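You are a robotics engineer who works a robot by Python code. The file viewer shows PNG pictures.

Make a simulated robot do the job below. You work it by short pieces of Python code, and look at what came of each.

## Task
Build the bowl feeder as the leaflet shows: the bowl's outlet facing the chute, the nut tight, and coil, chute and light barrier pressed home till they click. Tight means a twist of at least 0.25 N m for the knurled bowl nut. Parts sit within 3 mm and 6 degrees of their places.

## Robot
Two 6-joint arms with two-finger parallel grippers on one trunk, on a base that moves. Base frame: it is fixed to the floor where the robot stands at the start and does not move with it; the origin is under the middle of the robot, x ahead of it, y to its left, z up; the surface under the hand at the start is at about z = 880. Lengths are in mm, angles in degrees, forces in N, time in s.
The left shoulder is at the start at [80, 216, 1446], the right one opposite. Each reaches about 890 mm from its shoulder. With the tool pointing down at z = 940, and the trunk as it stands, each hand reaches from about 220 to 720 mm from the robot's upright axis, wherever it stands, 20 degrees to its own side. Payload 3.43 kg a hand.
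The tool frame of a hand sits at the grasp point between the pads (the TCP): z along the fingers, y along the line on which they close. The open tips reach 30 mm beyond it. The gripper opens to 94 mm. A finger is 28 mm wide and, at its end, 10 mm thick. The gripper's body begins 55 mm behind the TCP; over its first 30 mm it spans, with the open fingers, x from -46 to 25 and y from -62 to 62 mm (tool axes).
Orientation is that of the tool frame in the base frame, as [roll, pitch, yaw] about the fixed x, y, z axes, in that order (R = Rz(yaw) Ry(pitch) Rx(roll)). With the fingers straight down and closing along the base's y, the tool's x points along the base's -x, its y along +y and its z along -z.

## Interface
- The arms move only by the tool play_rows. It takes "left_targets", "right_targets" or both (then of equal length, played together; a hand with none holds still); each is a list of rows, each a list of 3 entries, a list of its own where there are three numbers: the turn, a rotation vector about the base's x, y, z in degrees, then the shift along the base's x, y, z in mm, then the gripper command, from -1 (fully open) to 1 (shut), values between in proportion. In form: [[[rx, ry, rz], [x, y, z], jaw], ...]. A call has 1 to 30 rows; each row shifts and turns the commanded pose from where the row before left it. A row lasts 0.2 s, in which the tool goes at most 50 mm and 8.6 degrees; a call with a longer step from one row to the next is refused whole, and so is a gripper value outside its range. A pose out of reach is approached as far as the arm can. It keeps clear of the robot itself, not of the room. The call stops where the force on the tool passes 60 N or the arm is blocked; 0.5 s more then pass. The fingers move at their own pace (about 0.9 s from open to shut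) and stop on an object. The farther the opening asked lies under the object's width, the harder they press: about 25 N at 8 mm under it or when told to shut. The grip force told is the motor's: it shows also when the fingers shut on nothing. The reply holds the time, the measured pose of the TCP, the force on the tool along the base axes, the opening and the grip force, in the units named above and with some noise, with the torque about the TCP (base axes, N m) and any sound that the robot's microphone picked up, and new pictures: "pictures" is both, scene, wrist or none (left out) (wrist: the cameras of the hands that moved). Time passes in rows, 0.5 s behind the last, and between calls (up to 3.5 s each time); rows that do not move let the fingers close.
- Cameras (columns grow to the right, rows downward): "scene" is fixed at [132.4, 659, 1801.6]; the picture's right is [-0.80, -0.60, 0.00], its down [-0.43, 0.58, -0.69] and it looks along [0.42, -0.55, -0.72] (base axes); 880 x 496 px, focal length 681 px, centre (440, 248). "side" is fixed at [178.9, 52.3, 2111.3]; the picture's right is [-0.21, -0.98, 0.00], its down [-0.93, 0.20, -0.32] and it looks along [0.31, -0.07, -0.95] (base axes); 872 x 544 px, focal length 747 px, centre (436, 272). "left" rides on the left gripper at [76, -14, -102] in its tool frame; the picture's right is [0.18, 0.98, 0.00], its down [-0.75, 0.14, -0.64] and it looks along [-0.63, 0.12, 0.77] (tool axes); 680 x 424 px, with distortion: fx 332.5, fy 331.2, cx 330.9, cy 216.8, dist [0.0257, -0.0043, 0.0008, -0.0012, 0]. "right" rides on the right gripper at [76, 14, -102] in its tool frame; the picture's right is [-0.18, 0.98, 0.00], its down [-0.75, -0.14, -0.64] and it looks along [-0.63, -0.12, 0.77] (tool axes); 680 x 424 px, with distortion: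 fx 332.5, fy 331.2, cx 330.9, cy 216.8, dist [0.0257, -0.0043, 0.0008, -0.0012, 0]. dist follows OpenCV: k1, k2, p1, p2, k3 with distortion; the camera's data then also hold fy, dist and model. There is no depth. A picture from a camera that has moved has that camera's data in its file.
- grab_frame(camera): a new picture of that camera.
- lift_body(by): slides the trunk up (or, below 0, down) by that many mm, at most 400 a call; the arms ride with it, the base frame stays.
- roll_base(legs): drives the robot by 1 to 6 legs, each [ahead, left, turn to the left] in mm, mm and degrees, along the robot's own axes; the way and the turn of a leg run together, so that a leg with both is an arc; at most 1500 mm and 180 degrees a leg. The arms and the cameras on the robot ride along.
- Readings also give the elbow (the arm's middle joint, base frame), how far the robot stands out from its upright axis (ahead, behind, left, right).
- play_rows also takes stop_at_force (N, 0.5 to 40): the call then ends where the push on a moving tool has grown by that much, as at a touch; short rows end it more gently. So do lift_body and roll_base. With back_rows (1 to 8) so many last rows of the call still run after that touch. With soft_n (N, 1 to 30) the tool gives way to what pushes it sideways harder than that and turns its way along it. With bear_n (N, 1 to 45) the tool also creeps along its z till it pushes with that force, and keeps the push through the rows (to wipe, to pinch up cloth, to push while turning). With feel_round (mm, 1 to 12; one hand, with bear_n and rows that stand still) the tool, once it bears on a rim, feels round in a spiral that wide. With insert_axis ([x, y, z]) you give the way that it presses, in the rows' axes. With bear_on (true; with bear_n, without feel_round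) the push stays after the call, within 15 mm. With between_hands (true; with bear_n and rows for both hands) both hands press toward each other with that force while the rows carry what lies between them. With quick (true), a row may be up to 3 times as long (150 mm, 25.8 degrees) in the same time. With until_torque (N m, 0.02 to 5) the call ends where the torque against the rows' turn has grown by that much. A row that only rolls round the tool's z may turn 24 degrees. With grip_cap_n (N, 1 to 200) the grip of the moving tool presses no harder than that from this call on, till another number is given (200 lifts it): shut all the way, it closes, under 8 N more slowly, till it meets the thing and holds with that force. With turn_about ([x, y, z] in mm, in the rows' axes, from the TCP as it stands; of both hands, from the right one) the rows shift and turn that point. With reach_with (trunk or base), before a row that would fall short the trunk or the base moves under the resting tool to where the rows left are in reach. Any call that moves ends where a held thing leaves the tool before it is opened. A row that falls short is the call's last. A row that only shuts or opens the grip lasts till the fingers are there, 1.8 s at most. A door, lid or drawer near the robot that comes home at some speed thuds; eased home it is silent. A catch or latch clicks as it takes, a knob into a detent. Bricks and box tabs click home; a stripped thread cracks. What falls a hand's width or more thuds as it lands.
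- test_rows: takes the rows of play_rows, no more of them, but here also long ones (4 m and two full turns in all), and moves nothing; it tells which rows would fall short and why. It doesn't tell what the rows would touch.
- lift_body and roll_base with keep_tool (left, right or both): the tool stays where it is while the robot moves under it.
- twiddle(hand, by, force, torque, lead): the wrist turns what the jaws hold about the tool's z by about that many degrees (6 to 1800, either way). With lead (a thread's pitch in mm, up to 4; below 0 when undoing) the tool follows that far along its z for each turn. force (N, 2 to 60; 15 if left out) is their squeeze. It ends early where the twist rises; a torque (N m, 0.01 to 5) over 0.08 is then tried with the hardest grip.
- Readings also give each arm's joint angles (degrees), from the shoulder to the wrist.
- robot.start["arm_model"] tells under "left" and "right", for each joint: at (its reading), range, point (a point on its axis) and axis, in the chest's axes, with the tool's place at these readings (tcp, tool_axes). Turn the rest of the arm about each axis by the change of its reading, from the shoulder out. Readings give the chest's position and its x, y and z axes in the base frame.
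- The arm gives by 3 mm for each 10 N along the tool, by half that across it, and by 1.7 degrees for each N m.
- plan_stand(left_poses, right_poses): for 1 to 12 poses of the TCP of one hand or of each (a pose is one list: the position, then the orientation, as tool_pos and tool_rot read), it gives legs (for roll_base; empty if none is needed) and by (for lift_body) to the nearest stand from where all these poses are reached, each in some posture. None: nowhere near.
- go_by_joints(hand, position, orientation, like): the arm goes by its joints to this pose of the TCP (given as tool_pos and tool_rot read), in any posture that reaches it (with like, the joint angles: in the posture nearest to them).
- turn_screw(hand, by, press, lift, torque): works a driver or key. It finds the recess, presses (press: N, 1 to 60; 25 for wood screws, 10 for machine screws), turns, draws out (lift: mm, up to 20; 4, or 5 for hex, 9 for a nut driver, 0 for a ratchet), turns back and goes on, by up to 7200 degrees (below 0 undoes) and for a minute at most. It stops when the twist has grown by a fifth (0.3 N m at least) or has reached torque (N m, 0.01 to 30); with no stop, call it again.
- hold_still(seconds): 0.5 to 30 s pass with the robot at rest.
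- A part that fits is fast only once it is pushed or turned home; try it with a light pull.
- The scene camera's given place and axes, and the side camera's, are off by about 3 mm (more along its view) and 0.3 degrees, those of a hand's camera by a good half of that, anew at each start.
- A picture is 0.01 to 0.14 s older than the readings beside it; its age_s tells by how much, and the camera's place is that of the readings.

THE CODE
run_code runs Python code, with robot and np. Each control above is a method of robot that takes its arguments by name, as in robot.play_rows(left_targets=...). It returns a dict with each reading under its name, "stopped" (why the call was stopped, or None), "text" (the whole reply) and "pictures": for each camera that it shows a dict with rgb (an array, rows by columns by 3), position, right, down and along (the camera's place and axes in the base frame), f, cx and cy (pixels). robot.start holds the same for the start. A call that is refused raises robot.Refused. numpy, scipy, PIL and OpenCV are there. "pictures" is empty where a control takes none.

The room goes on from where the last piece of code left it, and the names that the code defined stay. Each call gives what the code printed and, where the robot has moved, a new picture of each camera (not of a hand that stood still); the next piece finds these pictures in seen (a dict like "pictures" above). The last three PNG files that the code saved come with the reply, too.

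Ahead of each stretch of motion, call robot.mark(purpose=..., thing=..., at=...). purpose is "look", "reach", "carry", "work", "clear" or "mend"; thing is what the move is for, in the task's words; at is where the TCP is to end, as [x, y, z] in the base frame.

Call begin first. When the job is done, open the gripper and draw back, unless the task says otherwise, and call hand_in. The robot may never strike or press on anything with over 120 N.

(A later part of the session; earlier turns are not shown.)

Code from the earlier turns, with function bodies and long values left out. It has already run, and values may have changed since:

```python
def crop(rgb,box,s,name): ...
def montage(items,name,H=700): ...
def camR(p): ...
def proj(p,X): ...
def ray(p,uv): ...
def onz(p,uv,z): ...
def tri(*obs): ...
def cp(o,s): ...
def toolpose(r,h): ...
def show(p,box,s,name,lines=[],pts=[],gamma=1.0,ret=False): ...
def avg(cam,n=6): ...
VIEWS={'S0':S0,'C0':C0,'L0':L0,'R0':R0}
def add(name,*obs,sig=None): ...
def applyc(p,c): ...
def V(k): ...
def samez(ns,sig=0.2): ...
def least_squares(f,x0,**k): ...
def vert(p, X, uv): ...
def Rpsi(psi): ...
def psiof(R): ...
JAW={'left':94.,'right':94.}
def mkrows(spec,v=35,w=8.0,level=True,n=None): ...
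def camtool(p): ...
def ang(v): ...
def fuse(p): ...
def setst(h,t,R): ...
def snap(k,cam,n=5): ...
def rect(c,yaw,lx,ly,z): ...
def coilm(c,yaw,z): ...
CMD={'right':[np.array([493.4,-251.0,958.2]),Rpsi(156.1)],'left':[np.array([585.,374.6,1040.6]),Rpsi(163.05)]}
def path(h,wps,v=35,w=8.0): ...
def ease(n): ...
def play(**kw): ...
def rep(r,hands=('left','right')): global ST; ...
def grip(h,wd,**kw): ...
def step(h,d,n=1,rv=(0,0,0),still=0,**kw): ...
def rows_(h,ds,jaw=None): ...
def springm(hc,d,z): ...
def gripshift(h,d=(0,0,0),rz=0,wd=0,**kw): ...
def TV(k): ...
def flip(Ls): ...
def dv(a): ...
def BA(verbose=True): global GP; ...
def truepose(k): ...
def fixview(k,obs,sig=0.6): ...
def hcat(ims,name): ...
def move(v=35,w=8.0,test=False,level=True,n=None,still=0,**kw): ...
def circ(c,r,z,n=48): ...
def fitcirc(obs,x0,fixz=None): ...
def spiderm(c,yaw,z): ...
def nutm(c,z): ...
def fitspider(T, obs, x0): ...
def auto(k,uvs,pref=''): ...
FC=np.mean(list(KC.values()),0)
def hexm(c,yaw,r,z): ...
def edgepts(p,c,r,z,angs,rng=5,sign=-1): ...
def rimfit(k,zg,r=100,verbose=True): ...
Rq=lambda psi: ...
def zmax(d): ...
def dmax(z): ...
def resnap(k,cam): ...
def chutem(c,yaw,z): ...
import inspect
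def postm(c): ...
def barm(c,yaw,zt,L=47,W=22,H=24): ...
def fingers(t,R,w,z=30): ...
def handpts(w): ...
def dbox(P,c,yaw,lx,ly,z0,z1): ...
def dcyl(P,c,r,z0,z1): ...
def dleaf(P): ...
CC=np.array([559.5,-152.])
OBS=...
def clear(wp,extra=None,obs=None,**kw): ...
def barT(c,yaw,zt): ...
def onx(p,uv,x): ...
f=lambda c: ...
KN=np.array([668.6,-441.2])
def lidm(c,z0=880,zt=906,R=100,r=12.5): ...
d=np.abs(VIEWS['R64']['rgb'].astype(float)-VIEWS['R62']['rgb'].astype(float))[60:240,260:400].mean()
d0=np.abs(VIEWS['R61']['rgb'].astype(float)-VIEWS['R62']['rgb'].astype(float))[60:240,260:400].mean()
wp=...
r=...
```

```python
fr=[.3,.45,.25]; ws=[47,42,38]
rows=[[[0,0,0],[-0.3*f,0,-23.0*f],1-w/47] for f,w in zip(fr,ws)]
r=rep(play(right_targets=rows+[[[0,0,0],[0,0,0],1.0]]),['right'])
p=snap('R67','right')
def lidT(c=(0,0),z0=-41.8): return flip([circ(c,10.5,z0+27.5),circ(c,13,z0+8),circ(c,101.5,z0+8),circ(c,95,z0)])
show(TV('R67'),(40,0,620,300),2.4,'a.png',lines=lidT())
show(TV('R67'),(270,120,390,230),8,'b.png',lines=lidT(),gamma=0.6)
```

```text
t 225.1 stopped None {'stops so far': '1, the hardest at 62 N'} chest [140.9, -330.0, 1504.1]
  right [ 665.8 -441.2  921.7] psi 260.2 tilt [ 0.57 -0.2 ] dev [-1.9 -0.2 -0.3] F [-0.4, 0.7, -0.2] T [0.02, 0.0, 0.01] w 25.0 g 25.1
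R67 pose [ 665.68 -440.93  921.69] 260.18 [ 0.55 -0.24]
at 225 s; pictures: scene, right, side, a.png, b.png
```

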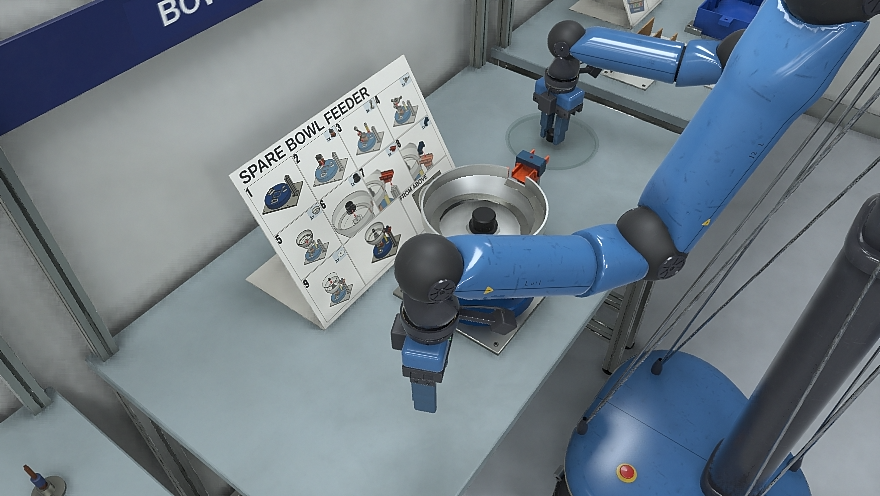

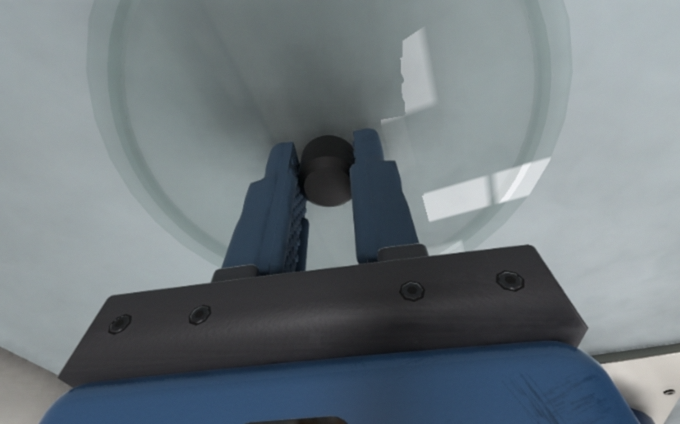

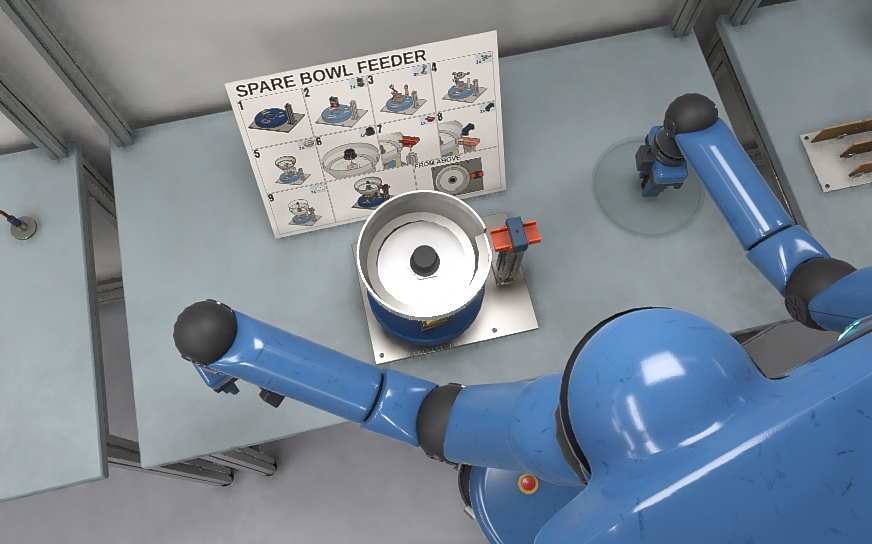

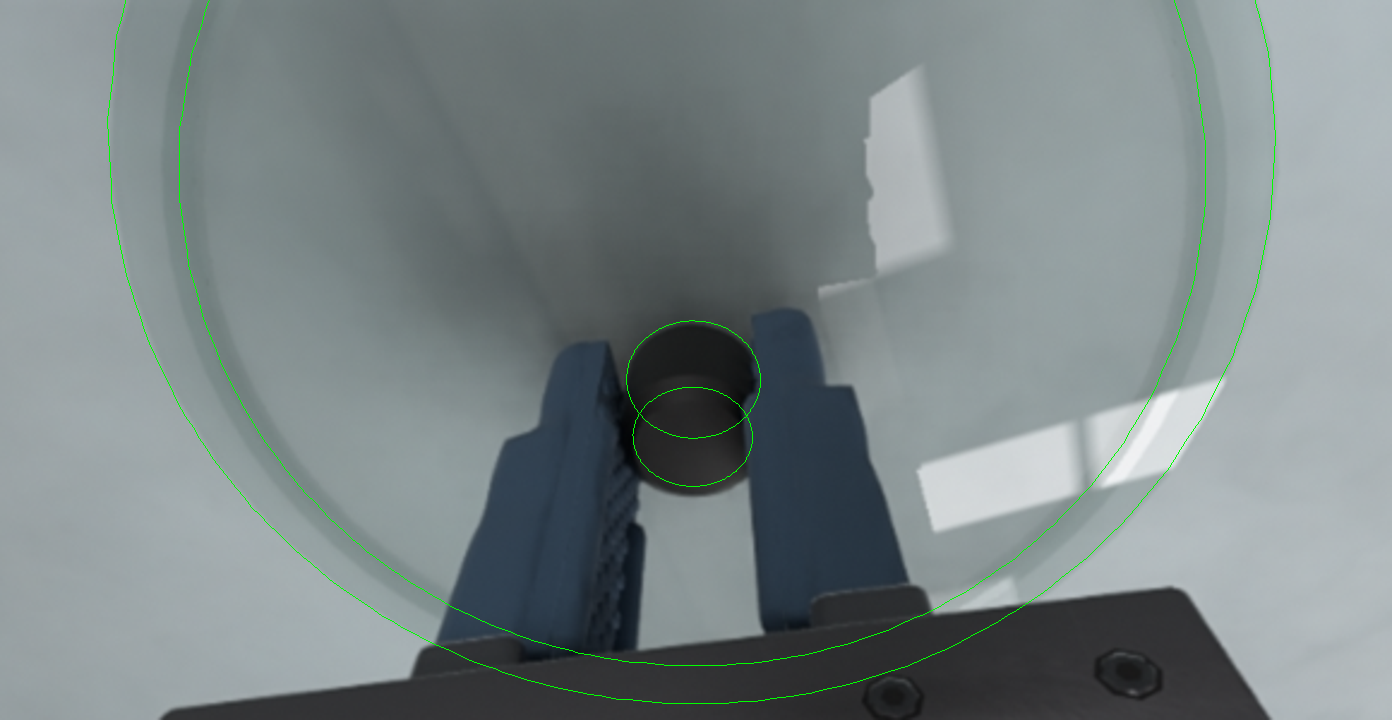

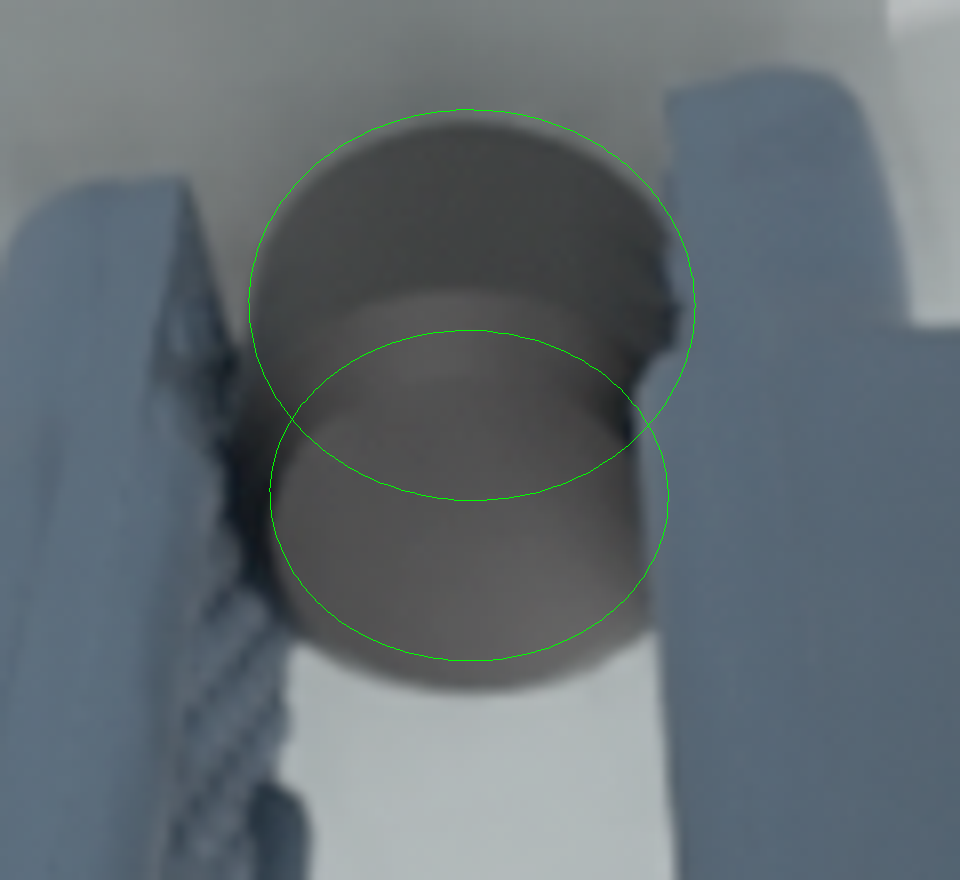

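```python
LP=np.array([[rr*np.cos(a),rr*np.sin(a),z] for a in np.linspace(0,2*np.pi,90,endpoint=False) for rr,z in((102,37),(96,42),(80,38),(60,38),(40,38),(20,38))])
wp=[((670,-436,965),260),((692,-345,1072),263),((690,-255,1124),266),((650,-140,1142),269),((578,-32,1136),271),((557.5,-10.5,1120),271)]
JAW['right']=25; clear(wp,extra=LP,v=32); JAW['right']=0
move(right=wp+[((557.5,-10.5,1103),271)],test=True,v=32)
```

```text
0 [ 668. -441.  933.] 260 25 {'chute': 199, 'post': 187, 'bowl': 241, 'leaf': 153, 'plate': 158, 'barrier': 223}
1 [ 669. -438.  957.] 260 25 {'chute': 196, 'post': 185, 'bowl': 238, 'leaf': 153, 'plate': 157, 'barrier': 220}
2 [ 673. -429.  984.] 260 25 {'chute': 177, 'post': 178, 'bowl': 231, 'leaf': 148, 'plate': 157, 'barrier': 207}
3 [ 679. -412. 1010.] 261 25 {'chute': 154, 'post': 165, 'bowl': 217, 'leaf': 135, 'plate': 154, 'barrier': 183}
4 [ 685. -390. 1034.] 261 25 {'chute': 130, 'post': 147, 'bowl': 197, 'leaf': 117, 'plate': 152, 'barrier': 156}
5 [ 690. -365. 1056.] 262 25 {'chute': 107, 'post': 128, 'bowl': 175, 'leaf': 98, 'plate': 152, 'barrier': 131}
6 [ 692. -341. 1075.] 263 25 {'chute': 88, 'post': 108, 'bowl': 153, 'leaf': 82, 'plate': 154, 'barrier': 107}
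7 [ 692. -315. 1094.] 264 25 {'chute': 67, 'post': 91, 'bowl': 130, 'leaf': 69, 'plate': 160, 'barrier': 85}
8 [ 691. -287. 1111.] 265 25 {'chute': 49, 'post': 79, 'bowl': 104, 'leaf': 58, 'plate': 171, 'barrier': 63}
9 [ 690. -259. 1123.] 266 25 {'chute': 38, 'post': 72, 'bowl': 80, 'leaf': 49, 'plate': 183, 'barrier': 43}
10 [ 686. -230. 1130.] 267 25 {'chute': 32, 'post': 66, 'bowl': 56, 'leaf': 46, 'plate': 193, 'barrier': 28}
11 [ 677. -200. 1136.] 268 25 {'chute': 31, 'post': 65, 'bowl': 35, 'leaf': 47, 'plate': 200, 'barrier': 20}
12 [ 664. -170. 1140.] 268 25 {'chute': 33, 'post': 66, 'bowl': 27, 'leaf': 56, 'plate': 205, 'barrier': 21}
13 [ 651. -141. 1142.] 269 25 {'chute': 37, 'post': 69, 'bowl': 28, 'leaf': 68, 'plate': 209, 'barrier': 24}
14 [ 636. -114. 1142.] 270 25 {'chute': 38, 'post': 70, 'bowl': 29, 'leaf': 80, 'plate': 210, 'barrier': 25}
15 [ 619.  -86. 1141.] 270 25 {'chute': 37, 'post': 69, 'bowl': 28, 'leaf': 93, 'plate': 209, 'barrier': 24}
16 [ 600.  -60. 1139.] 271 25 {'chute': 35, 'post': 67, 'bowl': 27, 'leaf': 107, 'plate': 207, 'barrier': 23}
17 [ 582.  -36. 1137.] 271 25 {'chute': 33, 'post': 65, 'bowl': 24, 'leaf': 122, 'plate': 205, 'barrier': 21}
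18 [ 568.  -20. 1130.] 271 25 {'chute': 26, 'post': 61, 'bowl': 17, 'leaf': 134, 'plate': 198, 'barrier': 22}
19 [ 560.  -13. 1122.] 271 25 {'chute': 20, 'post': 58, 'bowl': 10, 'leaf': 141, 'plate': 190, 'barrier': 26}
20 [ 557.  -11. 1120.] 271 25 {'chute': 19, 'post': 57, 'bowl': 8, 'leaf': 143, 'plate': 188, 'barrier': 29}
22 right hand would fall short: row 19, 20 (row 19: the arm would meet the robot's body; short by 23.0 mm and 0.0 degrees; no clear posture reaches the last pose from here; it does with the base 0.0 mm ahead and 100.0 to the left; it does with the tool turned by [15.0, 0.0, 0.0] degrees about the base axes; with reach_with the robot looks for a place from which the rows are in reach)
at 225 s; pictures: scene, side
```

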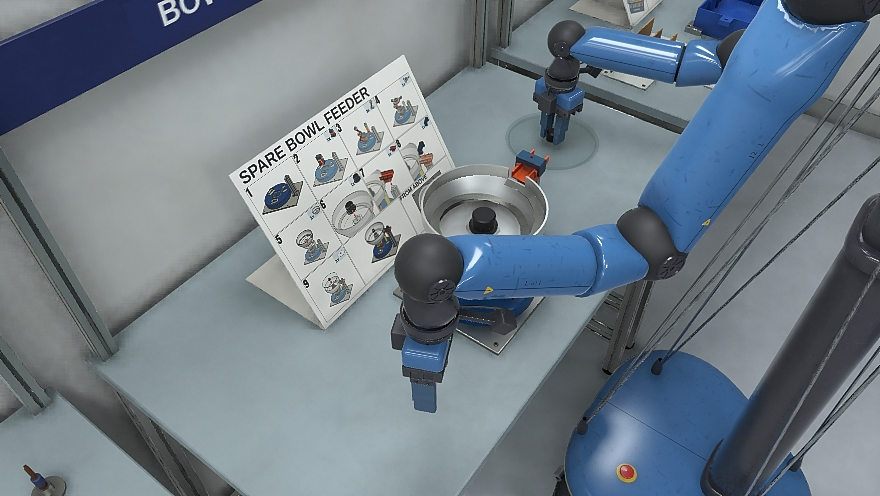

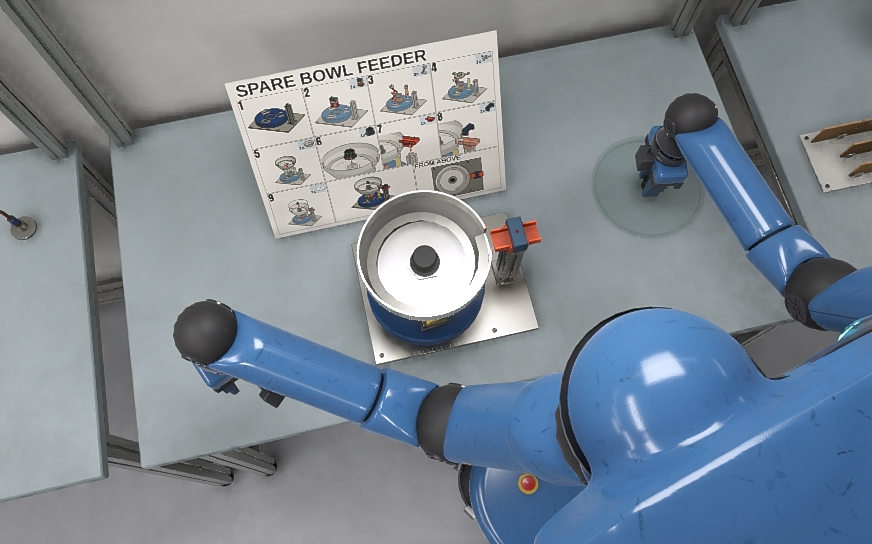

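```python
wp=[((670,-436,965),260),((692,-345,1072),263),((692,-280,1118),265),((688,-235,1132),266)]
tt=robot.test_rows(**mkrows({'right':wp},32,8))['text']; print(tt)
if 'every row' in tt:
    robot.mark(purpose='carry',thing='lid',at=[557.5,-10.5,1107])
    r=move(right=wp,v=32)
    if not r['stopped'] and r['right_width']>23 and r['right_tool_pos'][2]>1128:
        p=snap('R68','right')
        dd=np.abs(VIEWS['R68']['rgb'].astype(float)-VIEWS['R67']['rgb'].astype(float))[140:205,308:348].mean(); print('knob change',dd)
        b0=np.array(r['robot x, y, heading'])
        if dd<25:
            r=rep(robot.roll_base(legs=[[-20,90,0]])); b1=np.array(r['robot x, y, heading']); print(b0,b1)
            for h in CMD: CMD[h][0]=CMD[h][0]+np.r_[(b1-b0)[:2],0]
            p=snap('R69','right'); print(CMD['right'][0])
            show(TV('R69'),(40,0,620,300),2.4,'a.png',lines=lidT())
            wp=[((620,-85,1136),269),((575,-30,1133),271),((557.5,-10.5,1119),271)]
            JAW['right']=25; clear(wp,extra=LP,v=30); JAW['right']=0
            move(right=wp+[((557.5,-10.5,1103),271)],test=True,v=30)
```

```text
every row is in reach
t 228.1 stopped None {'stops so far': '1, the hardest at 62 N'} chest [141.1, -330.0, 1504.1]
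  right [ 689.  -234.2 1131. ] psi 266.0 tilt [0.41 0.07] dev [ 1.   0.8 -1. ] F [-0.8, 0.8, -1.1] T [0.0, -0.01, 0.05] w 25.0 g 25.3
R68 pose [ 688.18 -234.01 1130.67] 265.94 [0.46 0.02]
knob change 6.878717948717949
t 230.0 stopped None {'stops so far': '1, the hardest at 62 N'} chest [120.4, -237.1, 1504.1]
  left [ 424.8  363.4 1045.2] psi 205.1 tilt [-0.05 -0.36] dev [-25.37  89.36   1.57] F [0.8, 1.0, 0.0] T [-0.01, 0.01, -0.01] w 61.5 g 0.0
  right [ 667.9 -143.6 1130.1] psi 266.0 tilt [ 0.4  -0.03] dev [-20.1  91.4  -1.9] F [0.2, -0.1, -1.6] T [-0.01, 0.0, 0.0] w 25.0 g 24.6
[ 142.3 -327.6   -0.1] [ 121.6 -240.8   -0.1]
R69 pose [ 667.47 -142.96 1130.64] 265.95 [ 0.43 -0.08]
[ 667.3 -148.2 1132. ]
0 [ 662. -140. 1133.] 266 25 {'chute': 28, 'post': 60, 'bowl': 20, 'leaf': 59, 'plate': 200, 'barrier': 16}
1 [ 649. -123. 1135.] 267 25 {'chute': 29, 'post': 61, 'bowl': 21, 'leaf': 66, 'plate': 201, 'barrier': 17}
2 [ 632. -101. 1136.] 268 25 {'chute': 31, 'post': 63, 'bowl': 22, 'leaf': 79, 'plate': 203, 'barrier': 18}
3 [ 615.  -78. 1136.] 269 25 {'chute': 32, 'post': 64, 'bowl': 23, 'leaf': 94, 'plate': 204, 'barrier': 19}
4 [ 597.  -56. 1135.] 270 25 {'chute': 31, 'post': 63, 'bowl': 23, 'leaf': 108, 'plate': 203, 'barrier': 19}
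5 [ 579.  -34. 1134.] 271 25 {'chute': 30, 'post': 62, 'bowl': 21, 'leaf': 123, 'plate': 202, 'barrier': 18}
6 [ 566.  -20. 1128.] 271 25 {'chute': 24, 'post': 60, 'bowl': 15, 'leaf': 135, 'plate': 196, 'barrier': 21}
7 [ 559.  -13. 1121.] 271 25 {'chute': 19, 'post': 57, 'bowl': 9, 'leaf': 141, 'plate': 189, 'barrier': 26}
8 [ 558.  -10. 1119.] 271 25 {'chute': 18, 'post': 56, 'bowl': 7, 'leaf': 143, 'plate': 187, 'barrier': 28}
10 every row is in reach
at 230 s; pictures: scene, right, left, side, a.png
```

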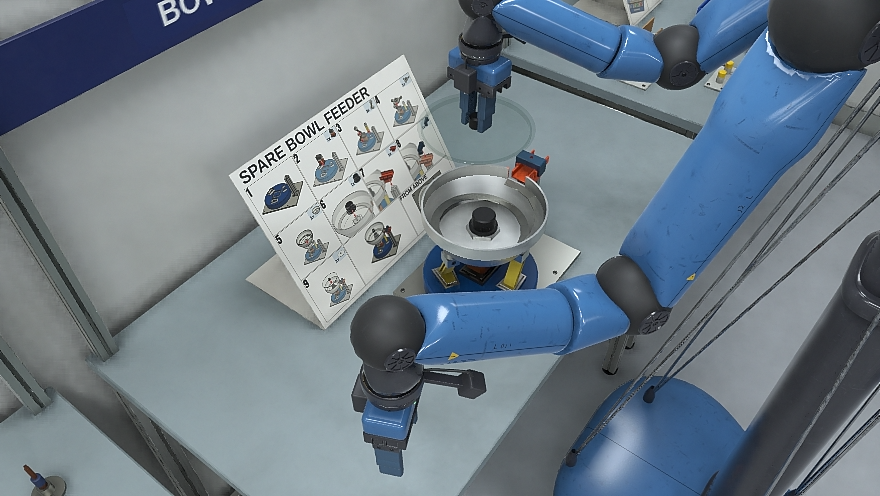

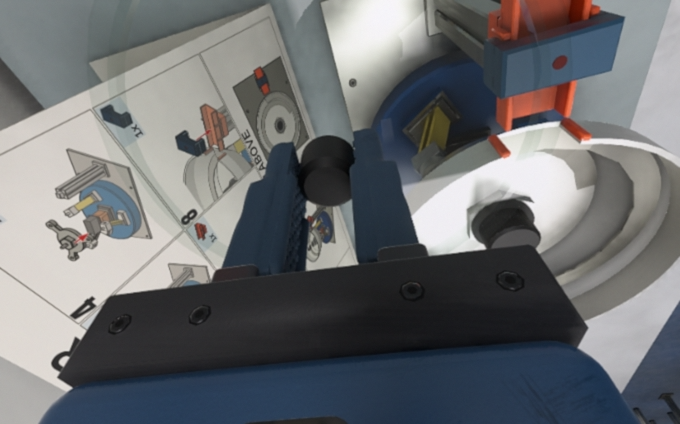

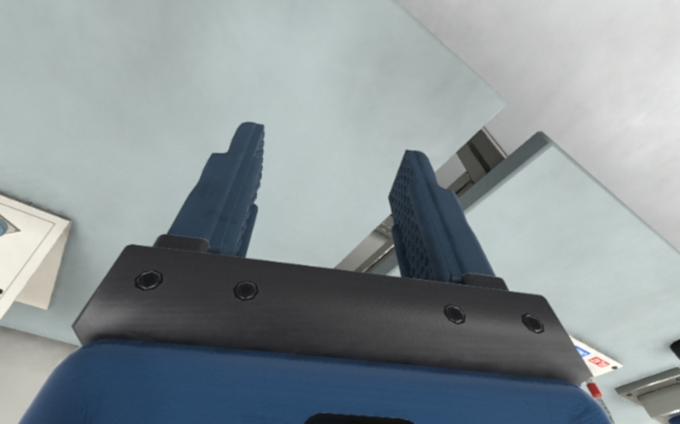

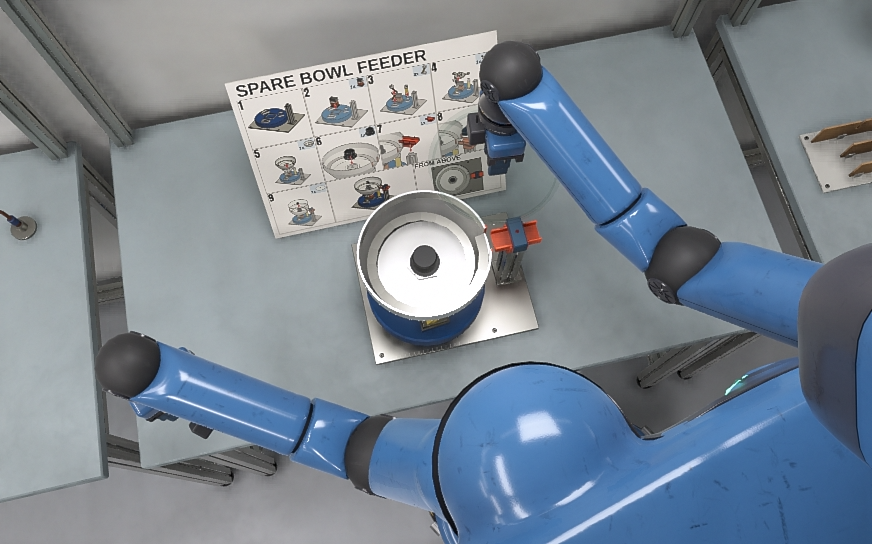

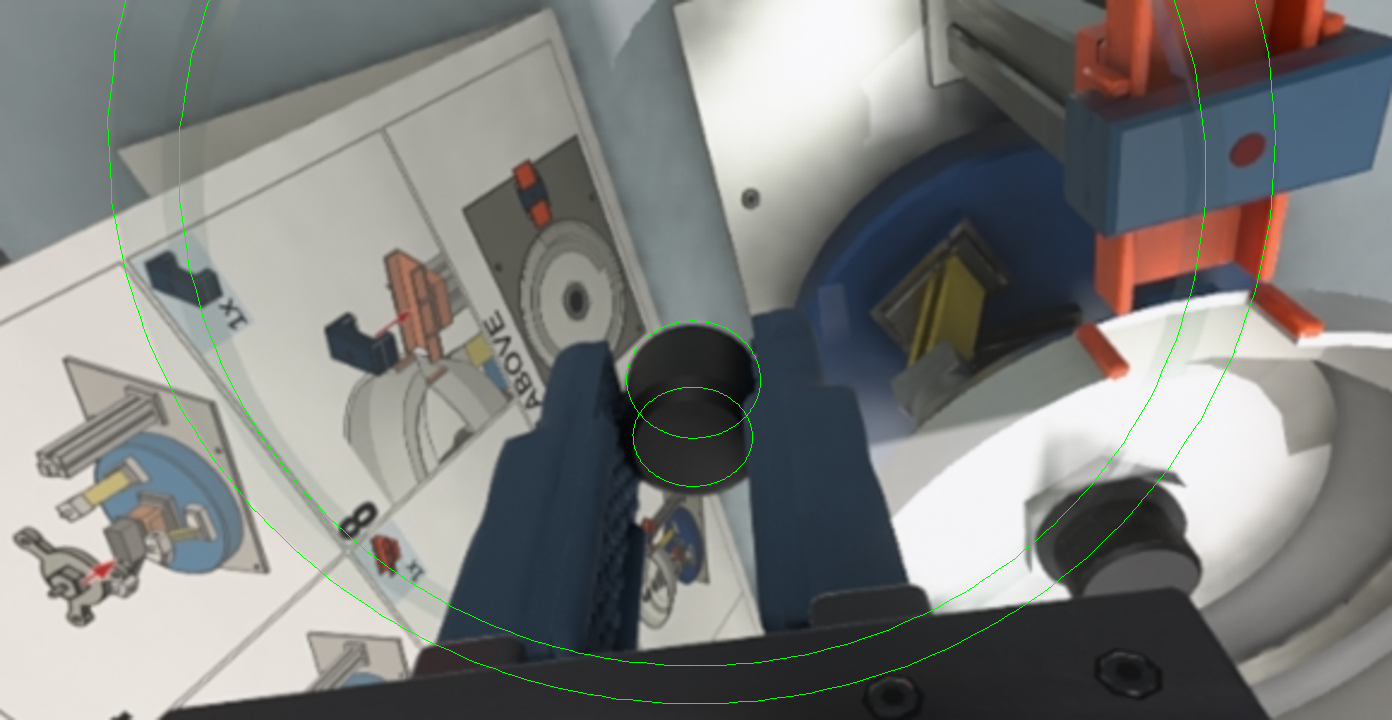

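```python
CMD['right'][0]=np.array([667.6,-144.6,1131.2])
r=move(right=wp,v=30,still=1)
p=snap('R70','right'); snap('S70','side'); snap('C70','scene')
show(p,(40,0,620,300),2.4,'a.png',lines=[circ(FC,100,1070.5),circ(FC,97,1070.5)])
show(p,(40,0,620,300),2.4,'b.png')
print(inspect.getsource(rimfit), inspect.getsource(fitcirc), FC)
```

```text
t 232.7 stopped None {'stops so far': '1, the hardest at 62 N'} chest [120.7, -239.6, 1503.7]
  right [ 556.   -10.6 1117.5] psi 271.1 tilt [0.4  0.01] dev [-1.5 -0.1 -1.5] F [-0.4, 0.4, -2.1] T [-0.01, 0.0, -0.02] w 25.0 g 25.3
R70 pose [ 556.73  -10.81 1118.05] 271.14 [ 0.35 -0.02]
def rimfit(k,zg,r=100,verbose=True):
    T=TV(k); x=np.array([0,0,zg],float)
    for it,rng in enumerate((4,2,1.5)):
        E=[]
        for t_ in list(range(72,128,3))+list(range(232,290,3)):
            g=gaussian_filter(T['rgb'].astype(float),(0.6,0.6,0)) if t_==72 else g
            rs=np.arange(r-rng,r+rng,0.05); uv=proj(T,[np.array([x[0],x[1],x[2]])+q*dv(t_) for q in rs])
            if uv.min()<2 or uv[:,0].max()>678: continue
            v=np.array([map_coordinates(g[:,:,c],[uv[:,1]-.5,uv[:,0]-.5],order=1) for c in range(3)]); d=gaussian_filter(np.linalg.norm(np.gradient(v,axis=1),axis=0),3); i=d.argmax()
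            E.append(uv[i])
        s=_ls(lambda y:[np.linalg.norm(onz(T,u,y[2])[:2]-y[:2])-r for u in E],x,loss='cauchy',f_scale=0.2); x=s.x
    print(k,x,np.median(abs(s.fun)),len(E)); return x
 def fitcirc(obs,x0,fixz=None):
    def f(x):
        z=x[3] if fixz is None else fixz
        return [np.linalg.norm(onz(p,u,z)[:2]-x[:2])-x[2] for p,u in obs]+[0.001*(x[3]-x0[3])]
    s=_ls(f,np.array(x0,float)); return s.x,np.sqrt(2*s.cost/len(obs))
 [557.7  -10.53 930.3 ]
at 233 s; pictures: scene, right, side, a.png, b.png
```

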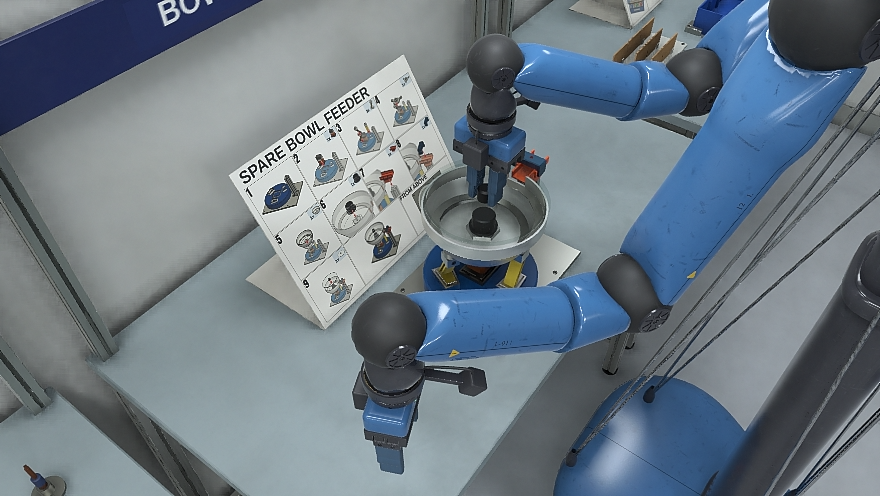

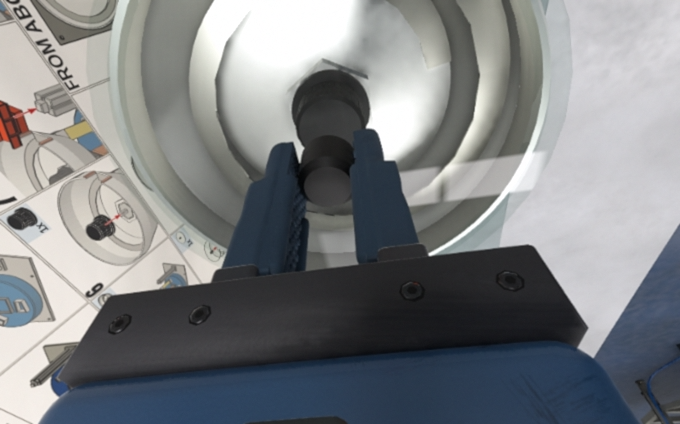

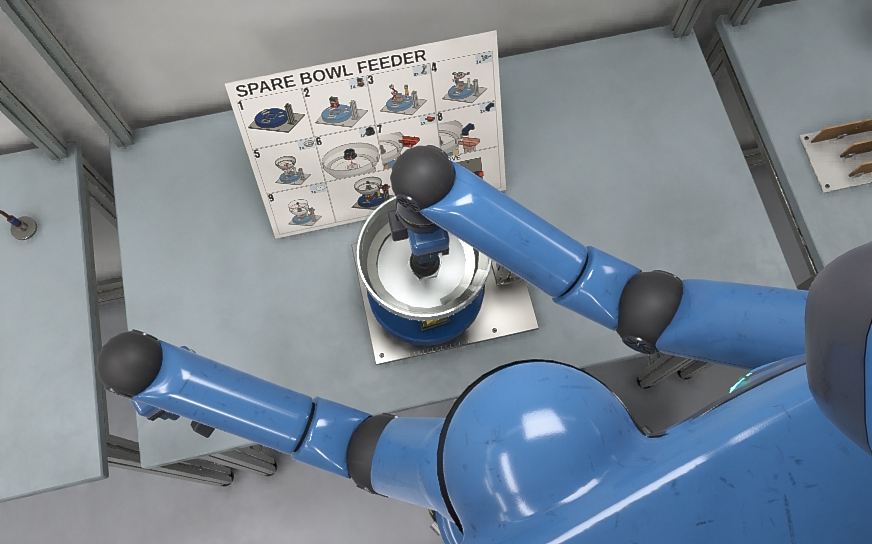

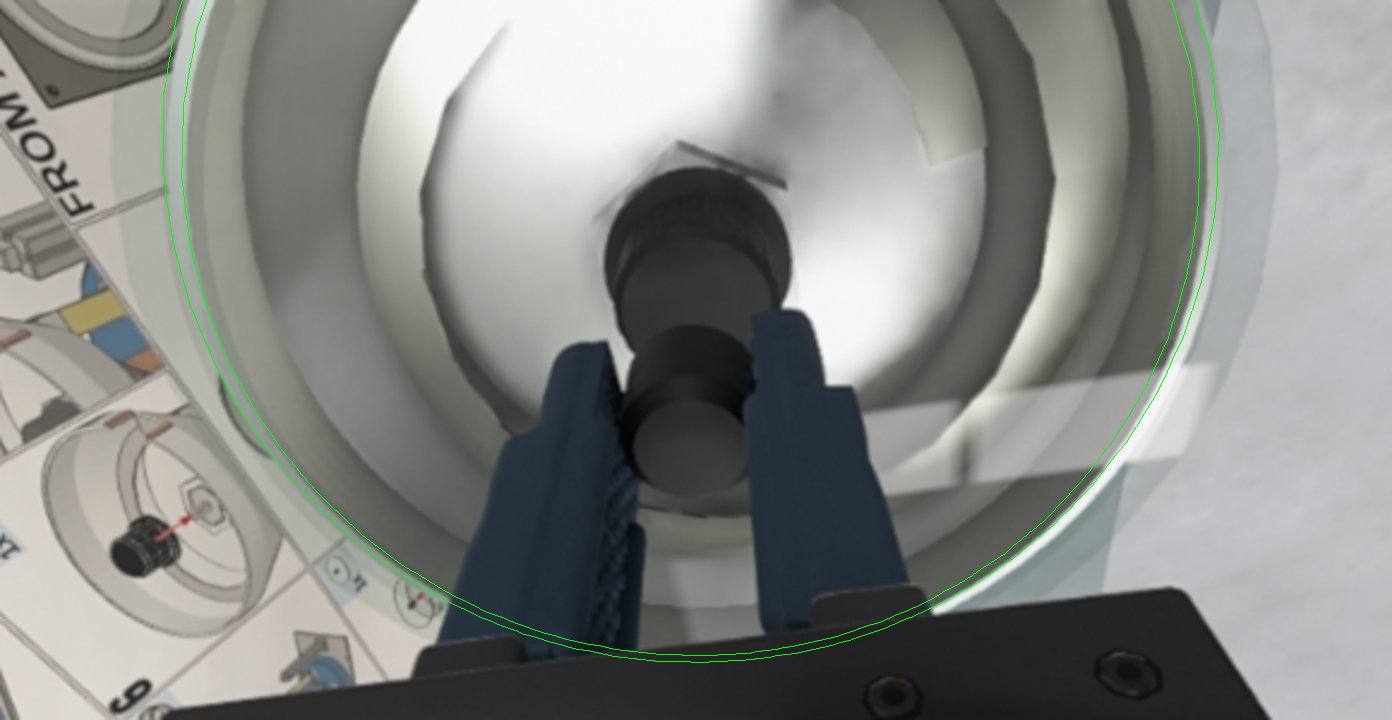

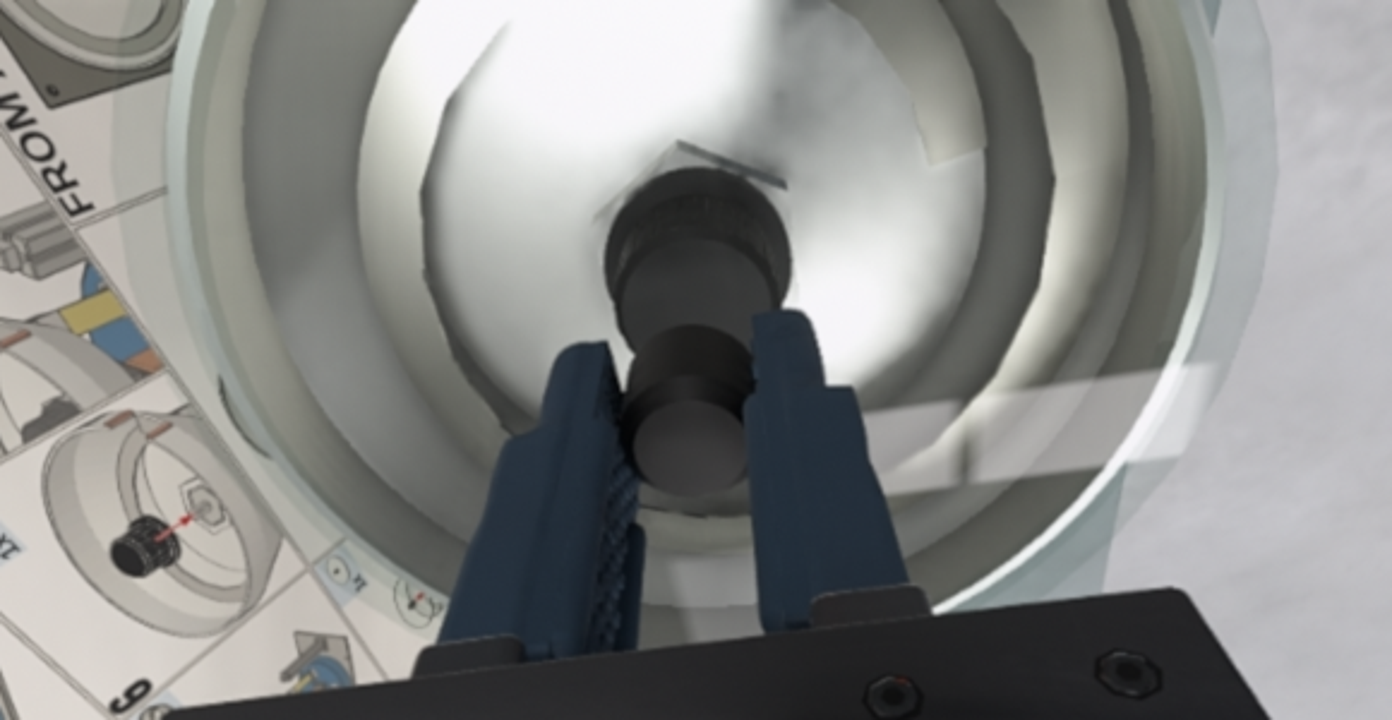

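```python
r=rep(play(**rows_('right',[(-0.5,-0.1,-2.5),(0,0,-2)]+[(0,0,-1.5)]*8),stop_at_force=4.5),['right'])
p=snap('R71','right'); snap('C71','scene')
show(p,(40,0,620,300),2.4,'a.png')
i1=show(V('C70'),(405,135,565,275),4.4,None,ret=True); i2=show(V('C71'),(405,135,565,275),4.4,None,ret=True); hcat([i1,i2],'b.png')
```

```text
t 234.9 stopped stopped in row 8 (right hand): the force on the tool changed by as much as was asked; the commanded pose now lies on the row's line, as far along as the tool got {'stops so far': '1, the hardest at 62 N', 'stopped in row 8 (right hand)': "the force on the tool changed by as much as was asked; the commanded pose now lies on the row's line, as far along as the tool got"} chest [120.8, -239.4, 1503.6]
  right [ 557.2   -9.9 1108.9] psi 271.1 tilt [0.4  0.01] dev [0. 0. 0.] F [0.3, -1.0, -1.2] T [0.0, 0.0, 0.0] w 25.0 g 25.1
R71 pose [ 556.7    -9.89 1109.1 ] 271.1 [ 0.39 -0.03]
at 235 s; pictures: scene, right, side, a.png, b.png
```

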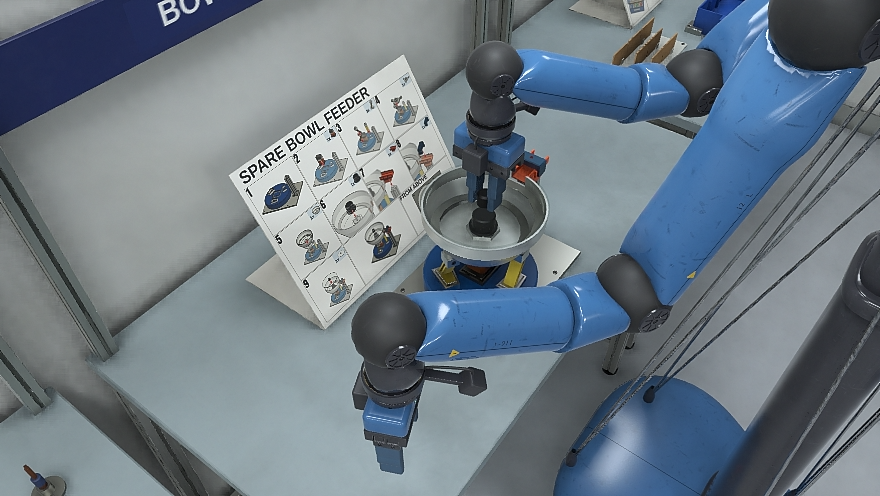

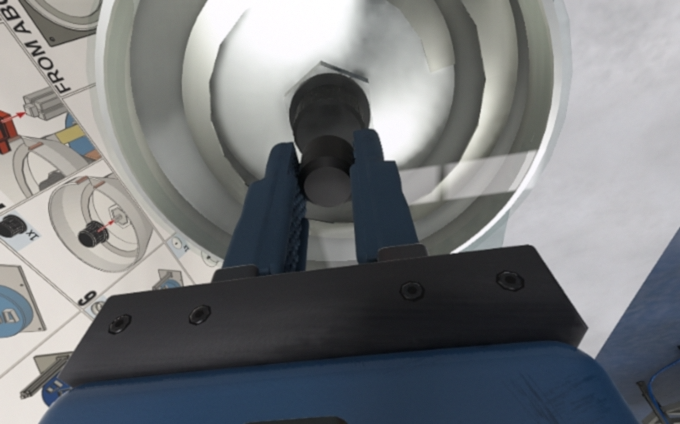

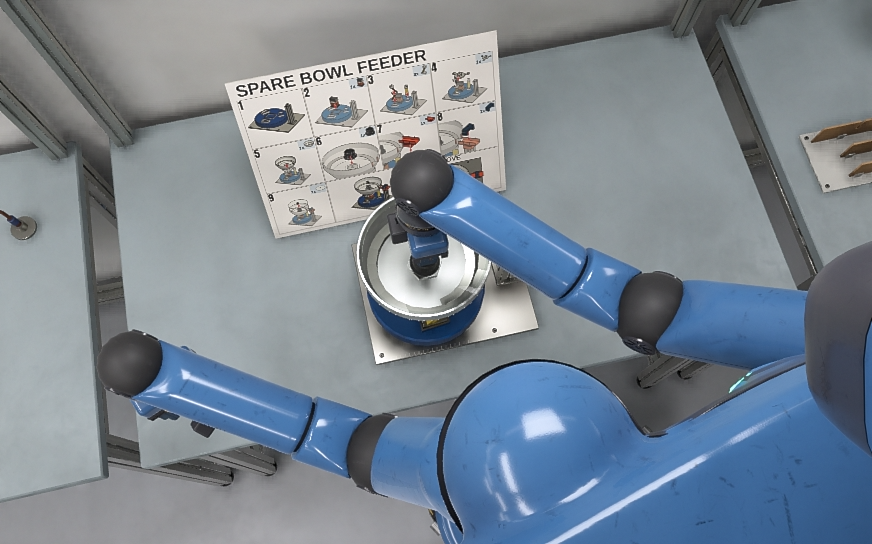

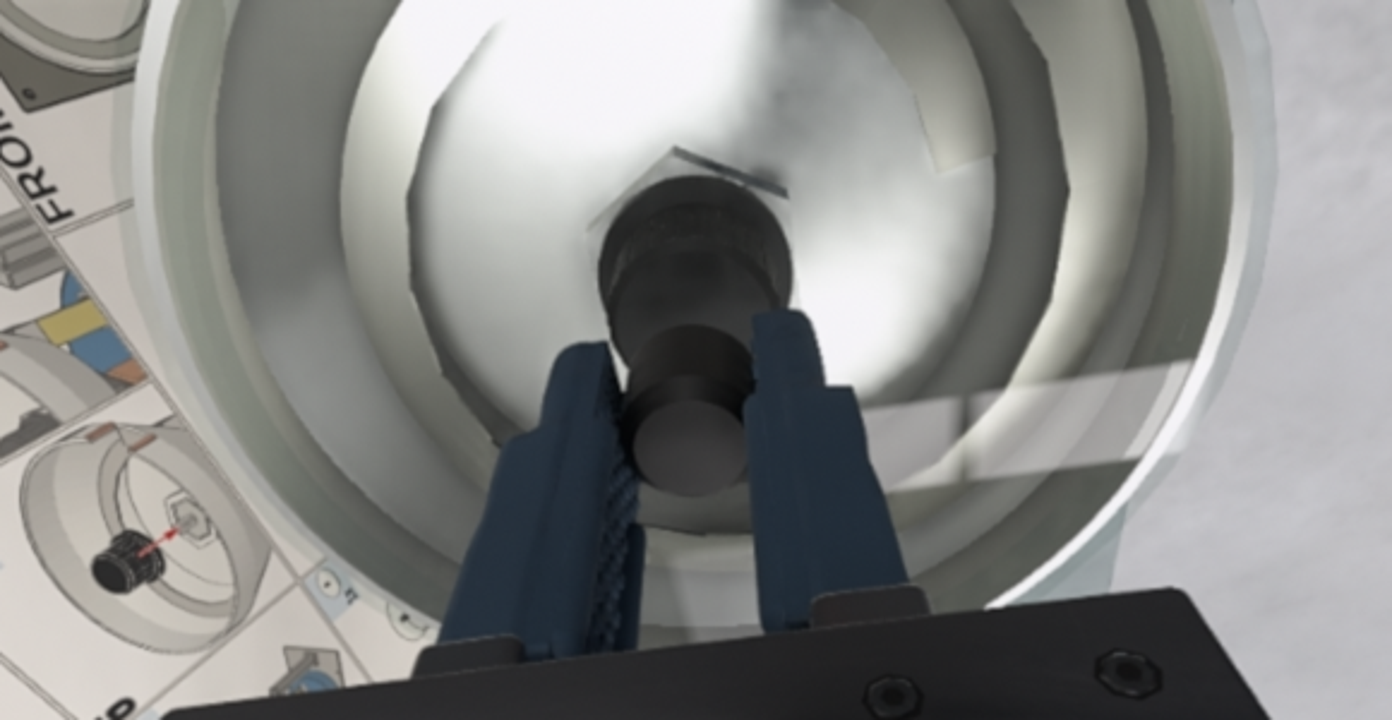

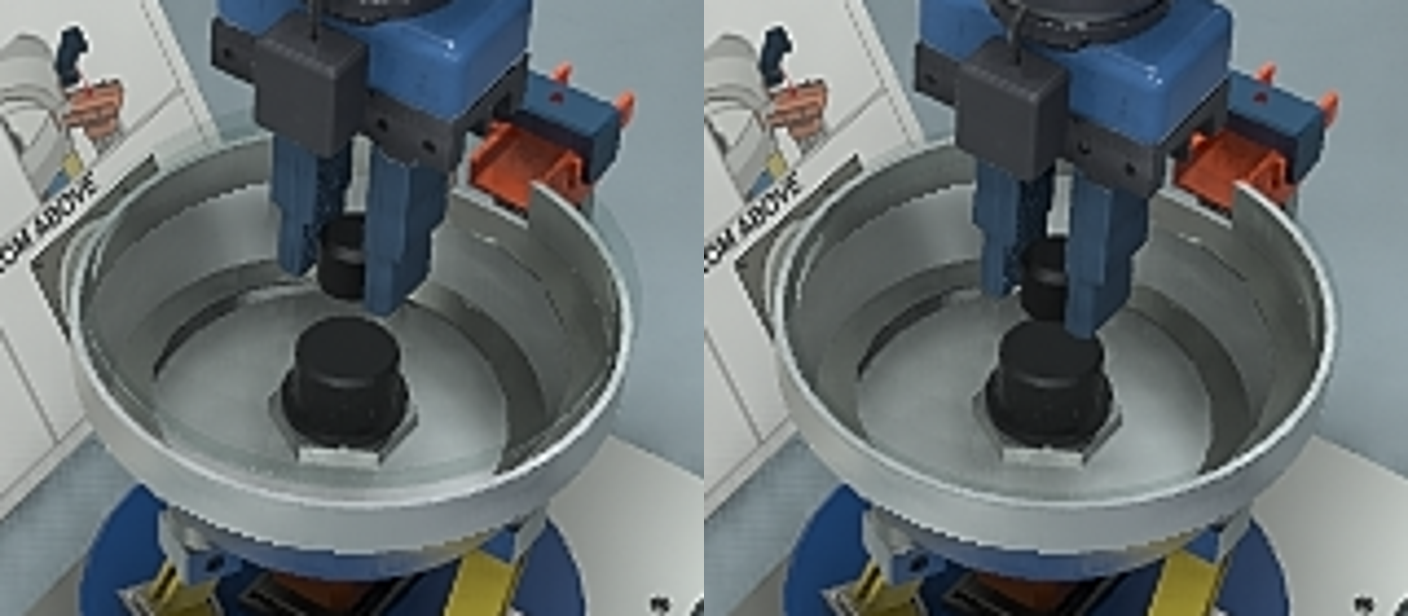

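```python
CMD['right']=[np.array([557,-10.2,1109.0]),Rpsi(271)]
OBS['knob']=lambda P:dcyl(P,FC,13.5,1070,1095); OBS['bowl']=lambda P:dcyl(P,FC,102,880,1075)
robot.mark(purpose='clear',thing='lid',at=[700,-330,1095])
r=gripshift('right',(0,-0.2,-1.3),wd=58)
p=snap('R72','right')
wp=[((558,-9,1130),271,62),((572,-18,1144),271,66),((630,-80,1142),266,74),((692,-200,1128),250,84),((700,-330,1095),236,90)]
clear(wp); tt=robot.test_rows(**mkrows({'right':wp}))['text']; print(tt)
show(p,(40,0,620,300),2.4,'a.png')
```

```text
t 235.7 stopped None {'left_mean force': [0.09, -0.24, 0.06], 'right_mean force': [0.31, 0.25, -0.06], 'stops so far': '1, the hardest at 62 N'} chest [120.5, -239.6, 1503.7]
  right [ 558.4  -10.3 1107.7] psi 271.1 tilt [0.4  0.01] dev [1.4 0.1 0. ] F [-0.1, -0.3, -0.3] T [-0.02, 0.01, -0.01] w 57.7 g 0.1
R72 pose [ 557.41   -9.84 1107.77] 271.09 [ 0.42 -0.06]
0 [ 557.   -9. 1121.] 271 60 {'chute': 95, 'post': 125, 'bowl': 7, 'leaf': 197, 'plate': 192, 'barrier': 117, 'knob': 16}
1 [ 568.  -15. 1143.] 271 65 {'chute': 98, 'post': 132, 'bowl': 23, 'leaf': 200, 'plate': 208, 'barrier': 118, 'knob': 16}
2 [ 593.  -36. 1144.] 270 69 {'chute': 84, 'post': 120, 'bowl': 38, 'leaf': 178, 'plate': 223, 'barrier': 99, 'knob': 18}
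3 [ 618.  -64. 1143.] 268 72 {'chute': 64, 'post': 103, 'bowl': 38, 'leaf': 155, 'plate': 223, 'barrier': 75, 'knob': 20}
4 [ 638.  -92. 1141.] 265 75 {'chute': 52, 'post': 90, 'bowl': 36, 'leaf': 135, 'plate': 221, 'barrier': 54, 'knob': 40}
5 [ 659. -122. 1139.] 261 78 {'chute': 51, 'post': 86, 'bowl': 34, 'leaf': 115, 'plate': 219, 'barrier': 44, 'knob': 71}
6 [ 677. -153. 1135.] 256 81 {'chute': 56, 'post': 86, 'bowl': 35, 'leaf': 97, 'plate': 215, 'barrier': 45, 'knob': 101}
7 [ 689. -186. 1130.] 252 83 {'chute': 63, 'post': 90, 'bowl': 54, 'leaf': 84, 'plate': 210, 'barrier': 53, 'knob': 130}
8 [ 694. -218. 1125.] 248 85 {'chute': 67, 'post': 96, 'bowl': 80, 'leaf': 82, 'plate': 205, 'barrier': 65, 'knob': 158}
9 [ 697. -251. 1117.] 244 87 {'chute': 75, 'post': 103, 'bowl': 104, 'leaf': 88, 'plate': 200, 'barrier': 76, 'knob': 184}
10 [ 699. -286. 1108.] 240 88 {'chute': 86, 'post': 114, 'bowl': 129, 'leaf': 109, 'plate': 199, 'barrier': 91, 'knob': 208}
11 [ 700. -312. 1101.] 238 89 {'chute': 99, 'post': 130, 'bowl': 155, 'leaf': 129, 'plate': 200, 'barrier': 111, 'knob': 233}
12 [ 700. -326. 1096.] 236 90 {'chute': 112, 'post': 142, 'bowl': 173, 'leaf': 147, 'plate': 202, 'barrier': 127, 'knob': 250}
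13 [ 700. -330. 1095.] 236 90 {'chute': 119, 'post': 148, 'bowl': 181, 'leaf': 155, 'plate': 204, 'barrier': 135, 'knob': 259}
every row is in reach
at 236 s; pictures: scene, right, side, a.png
```

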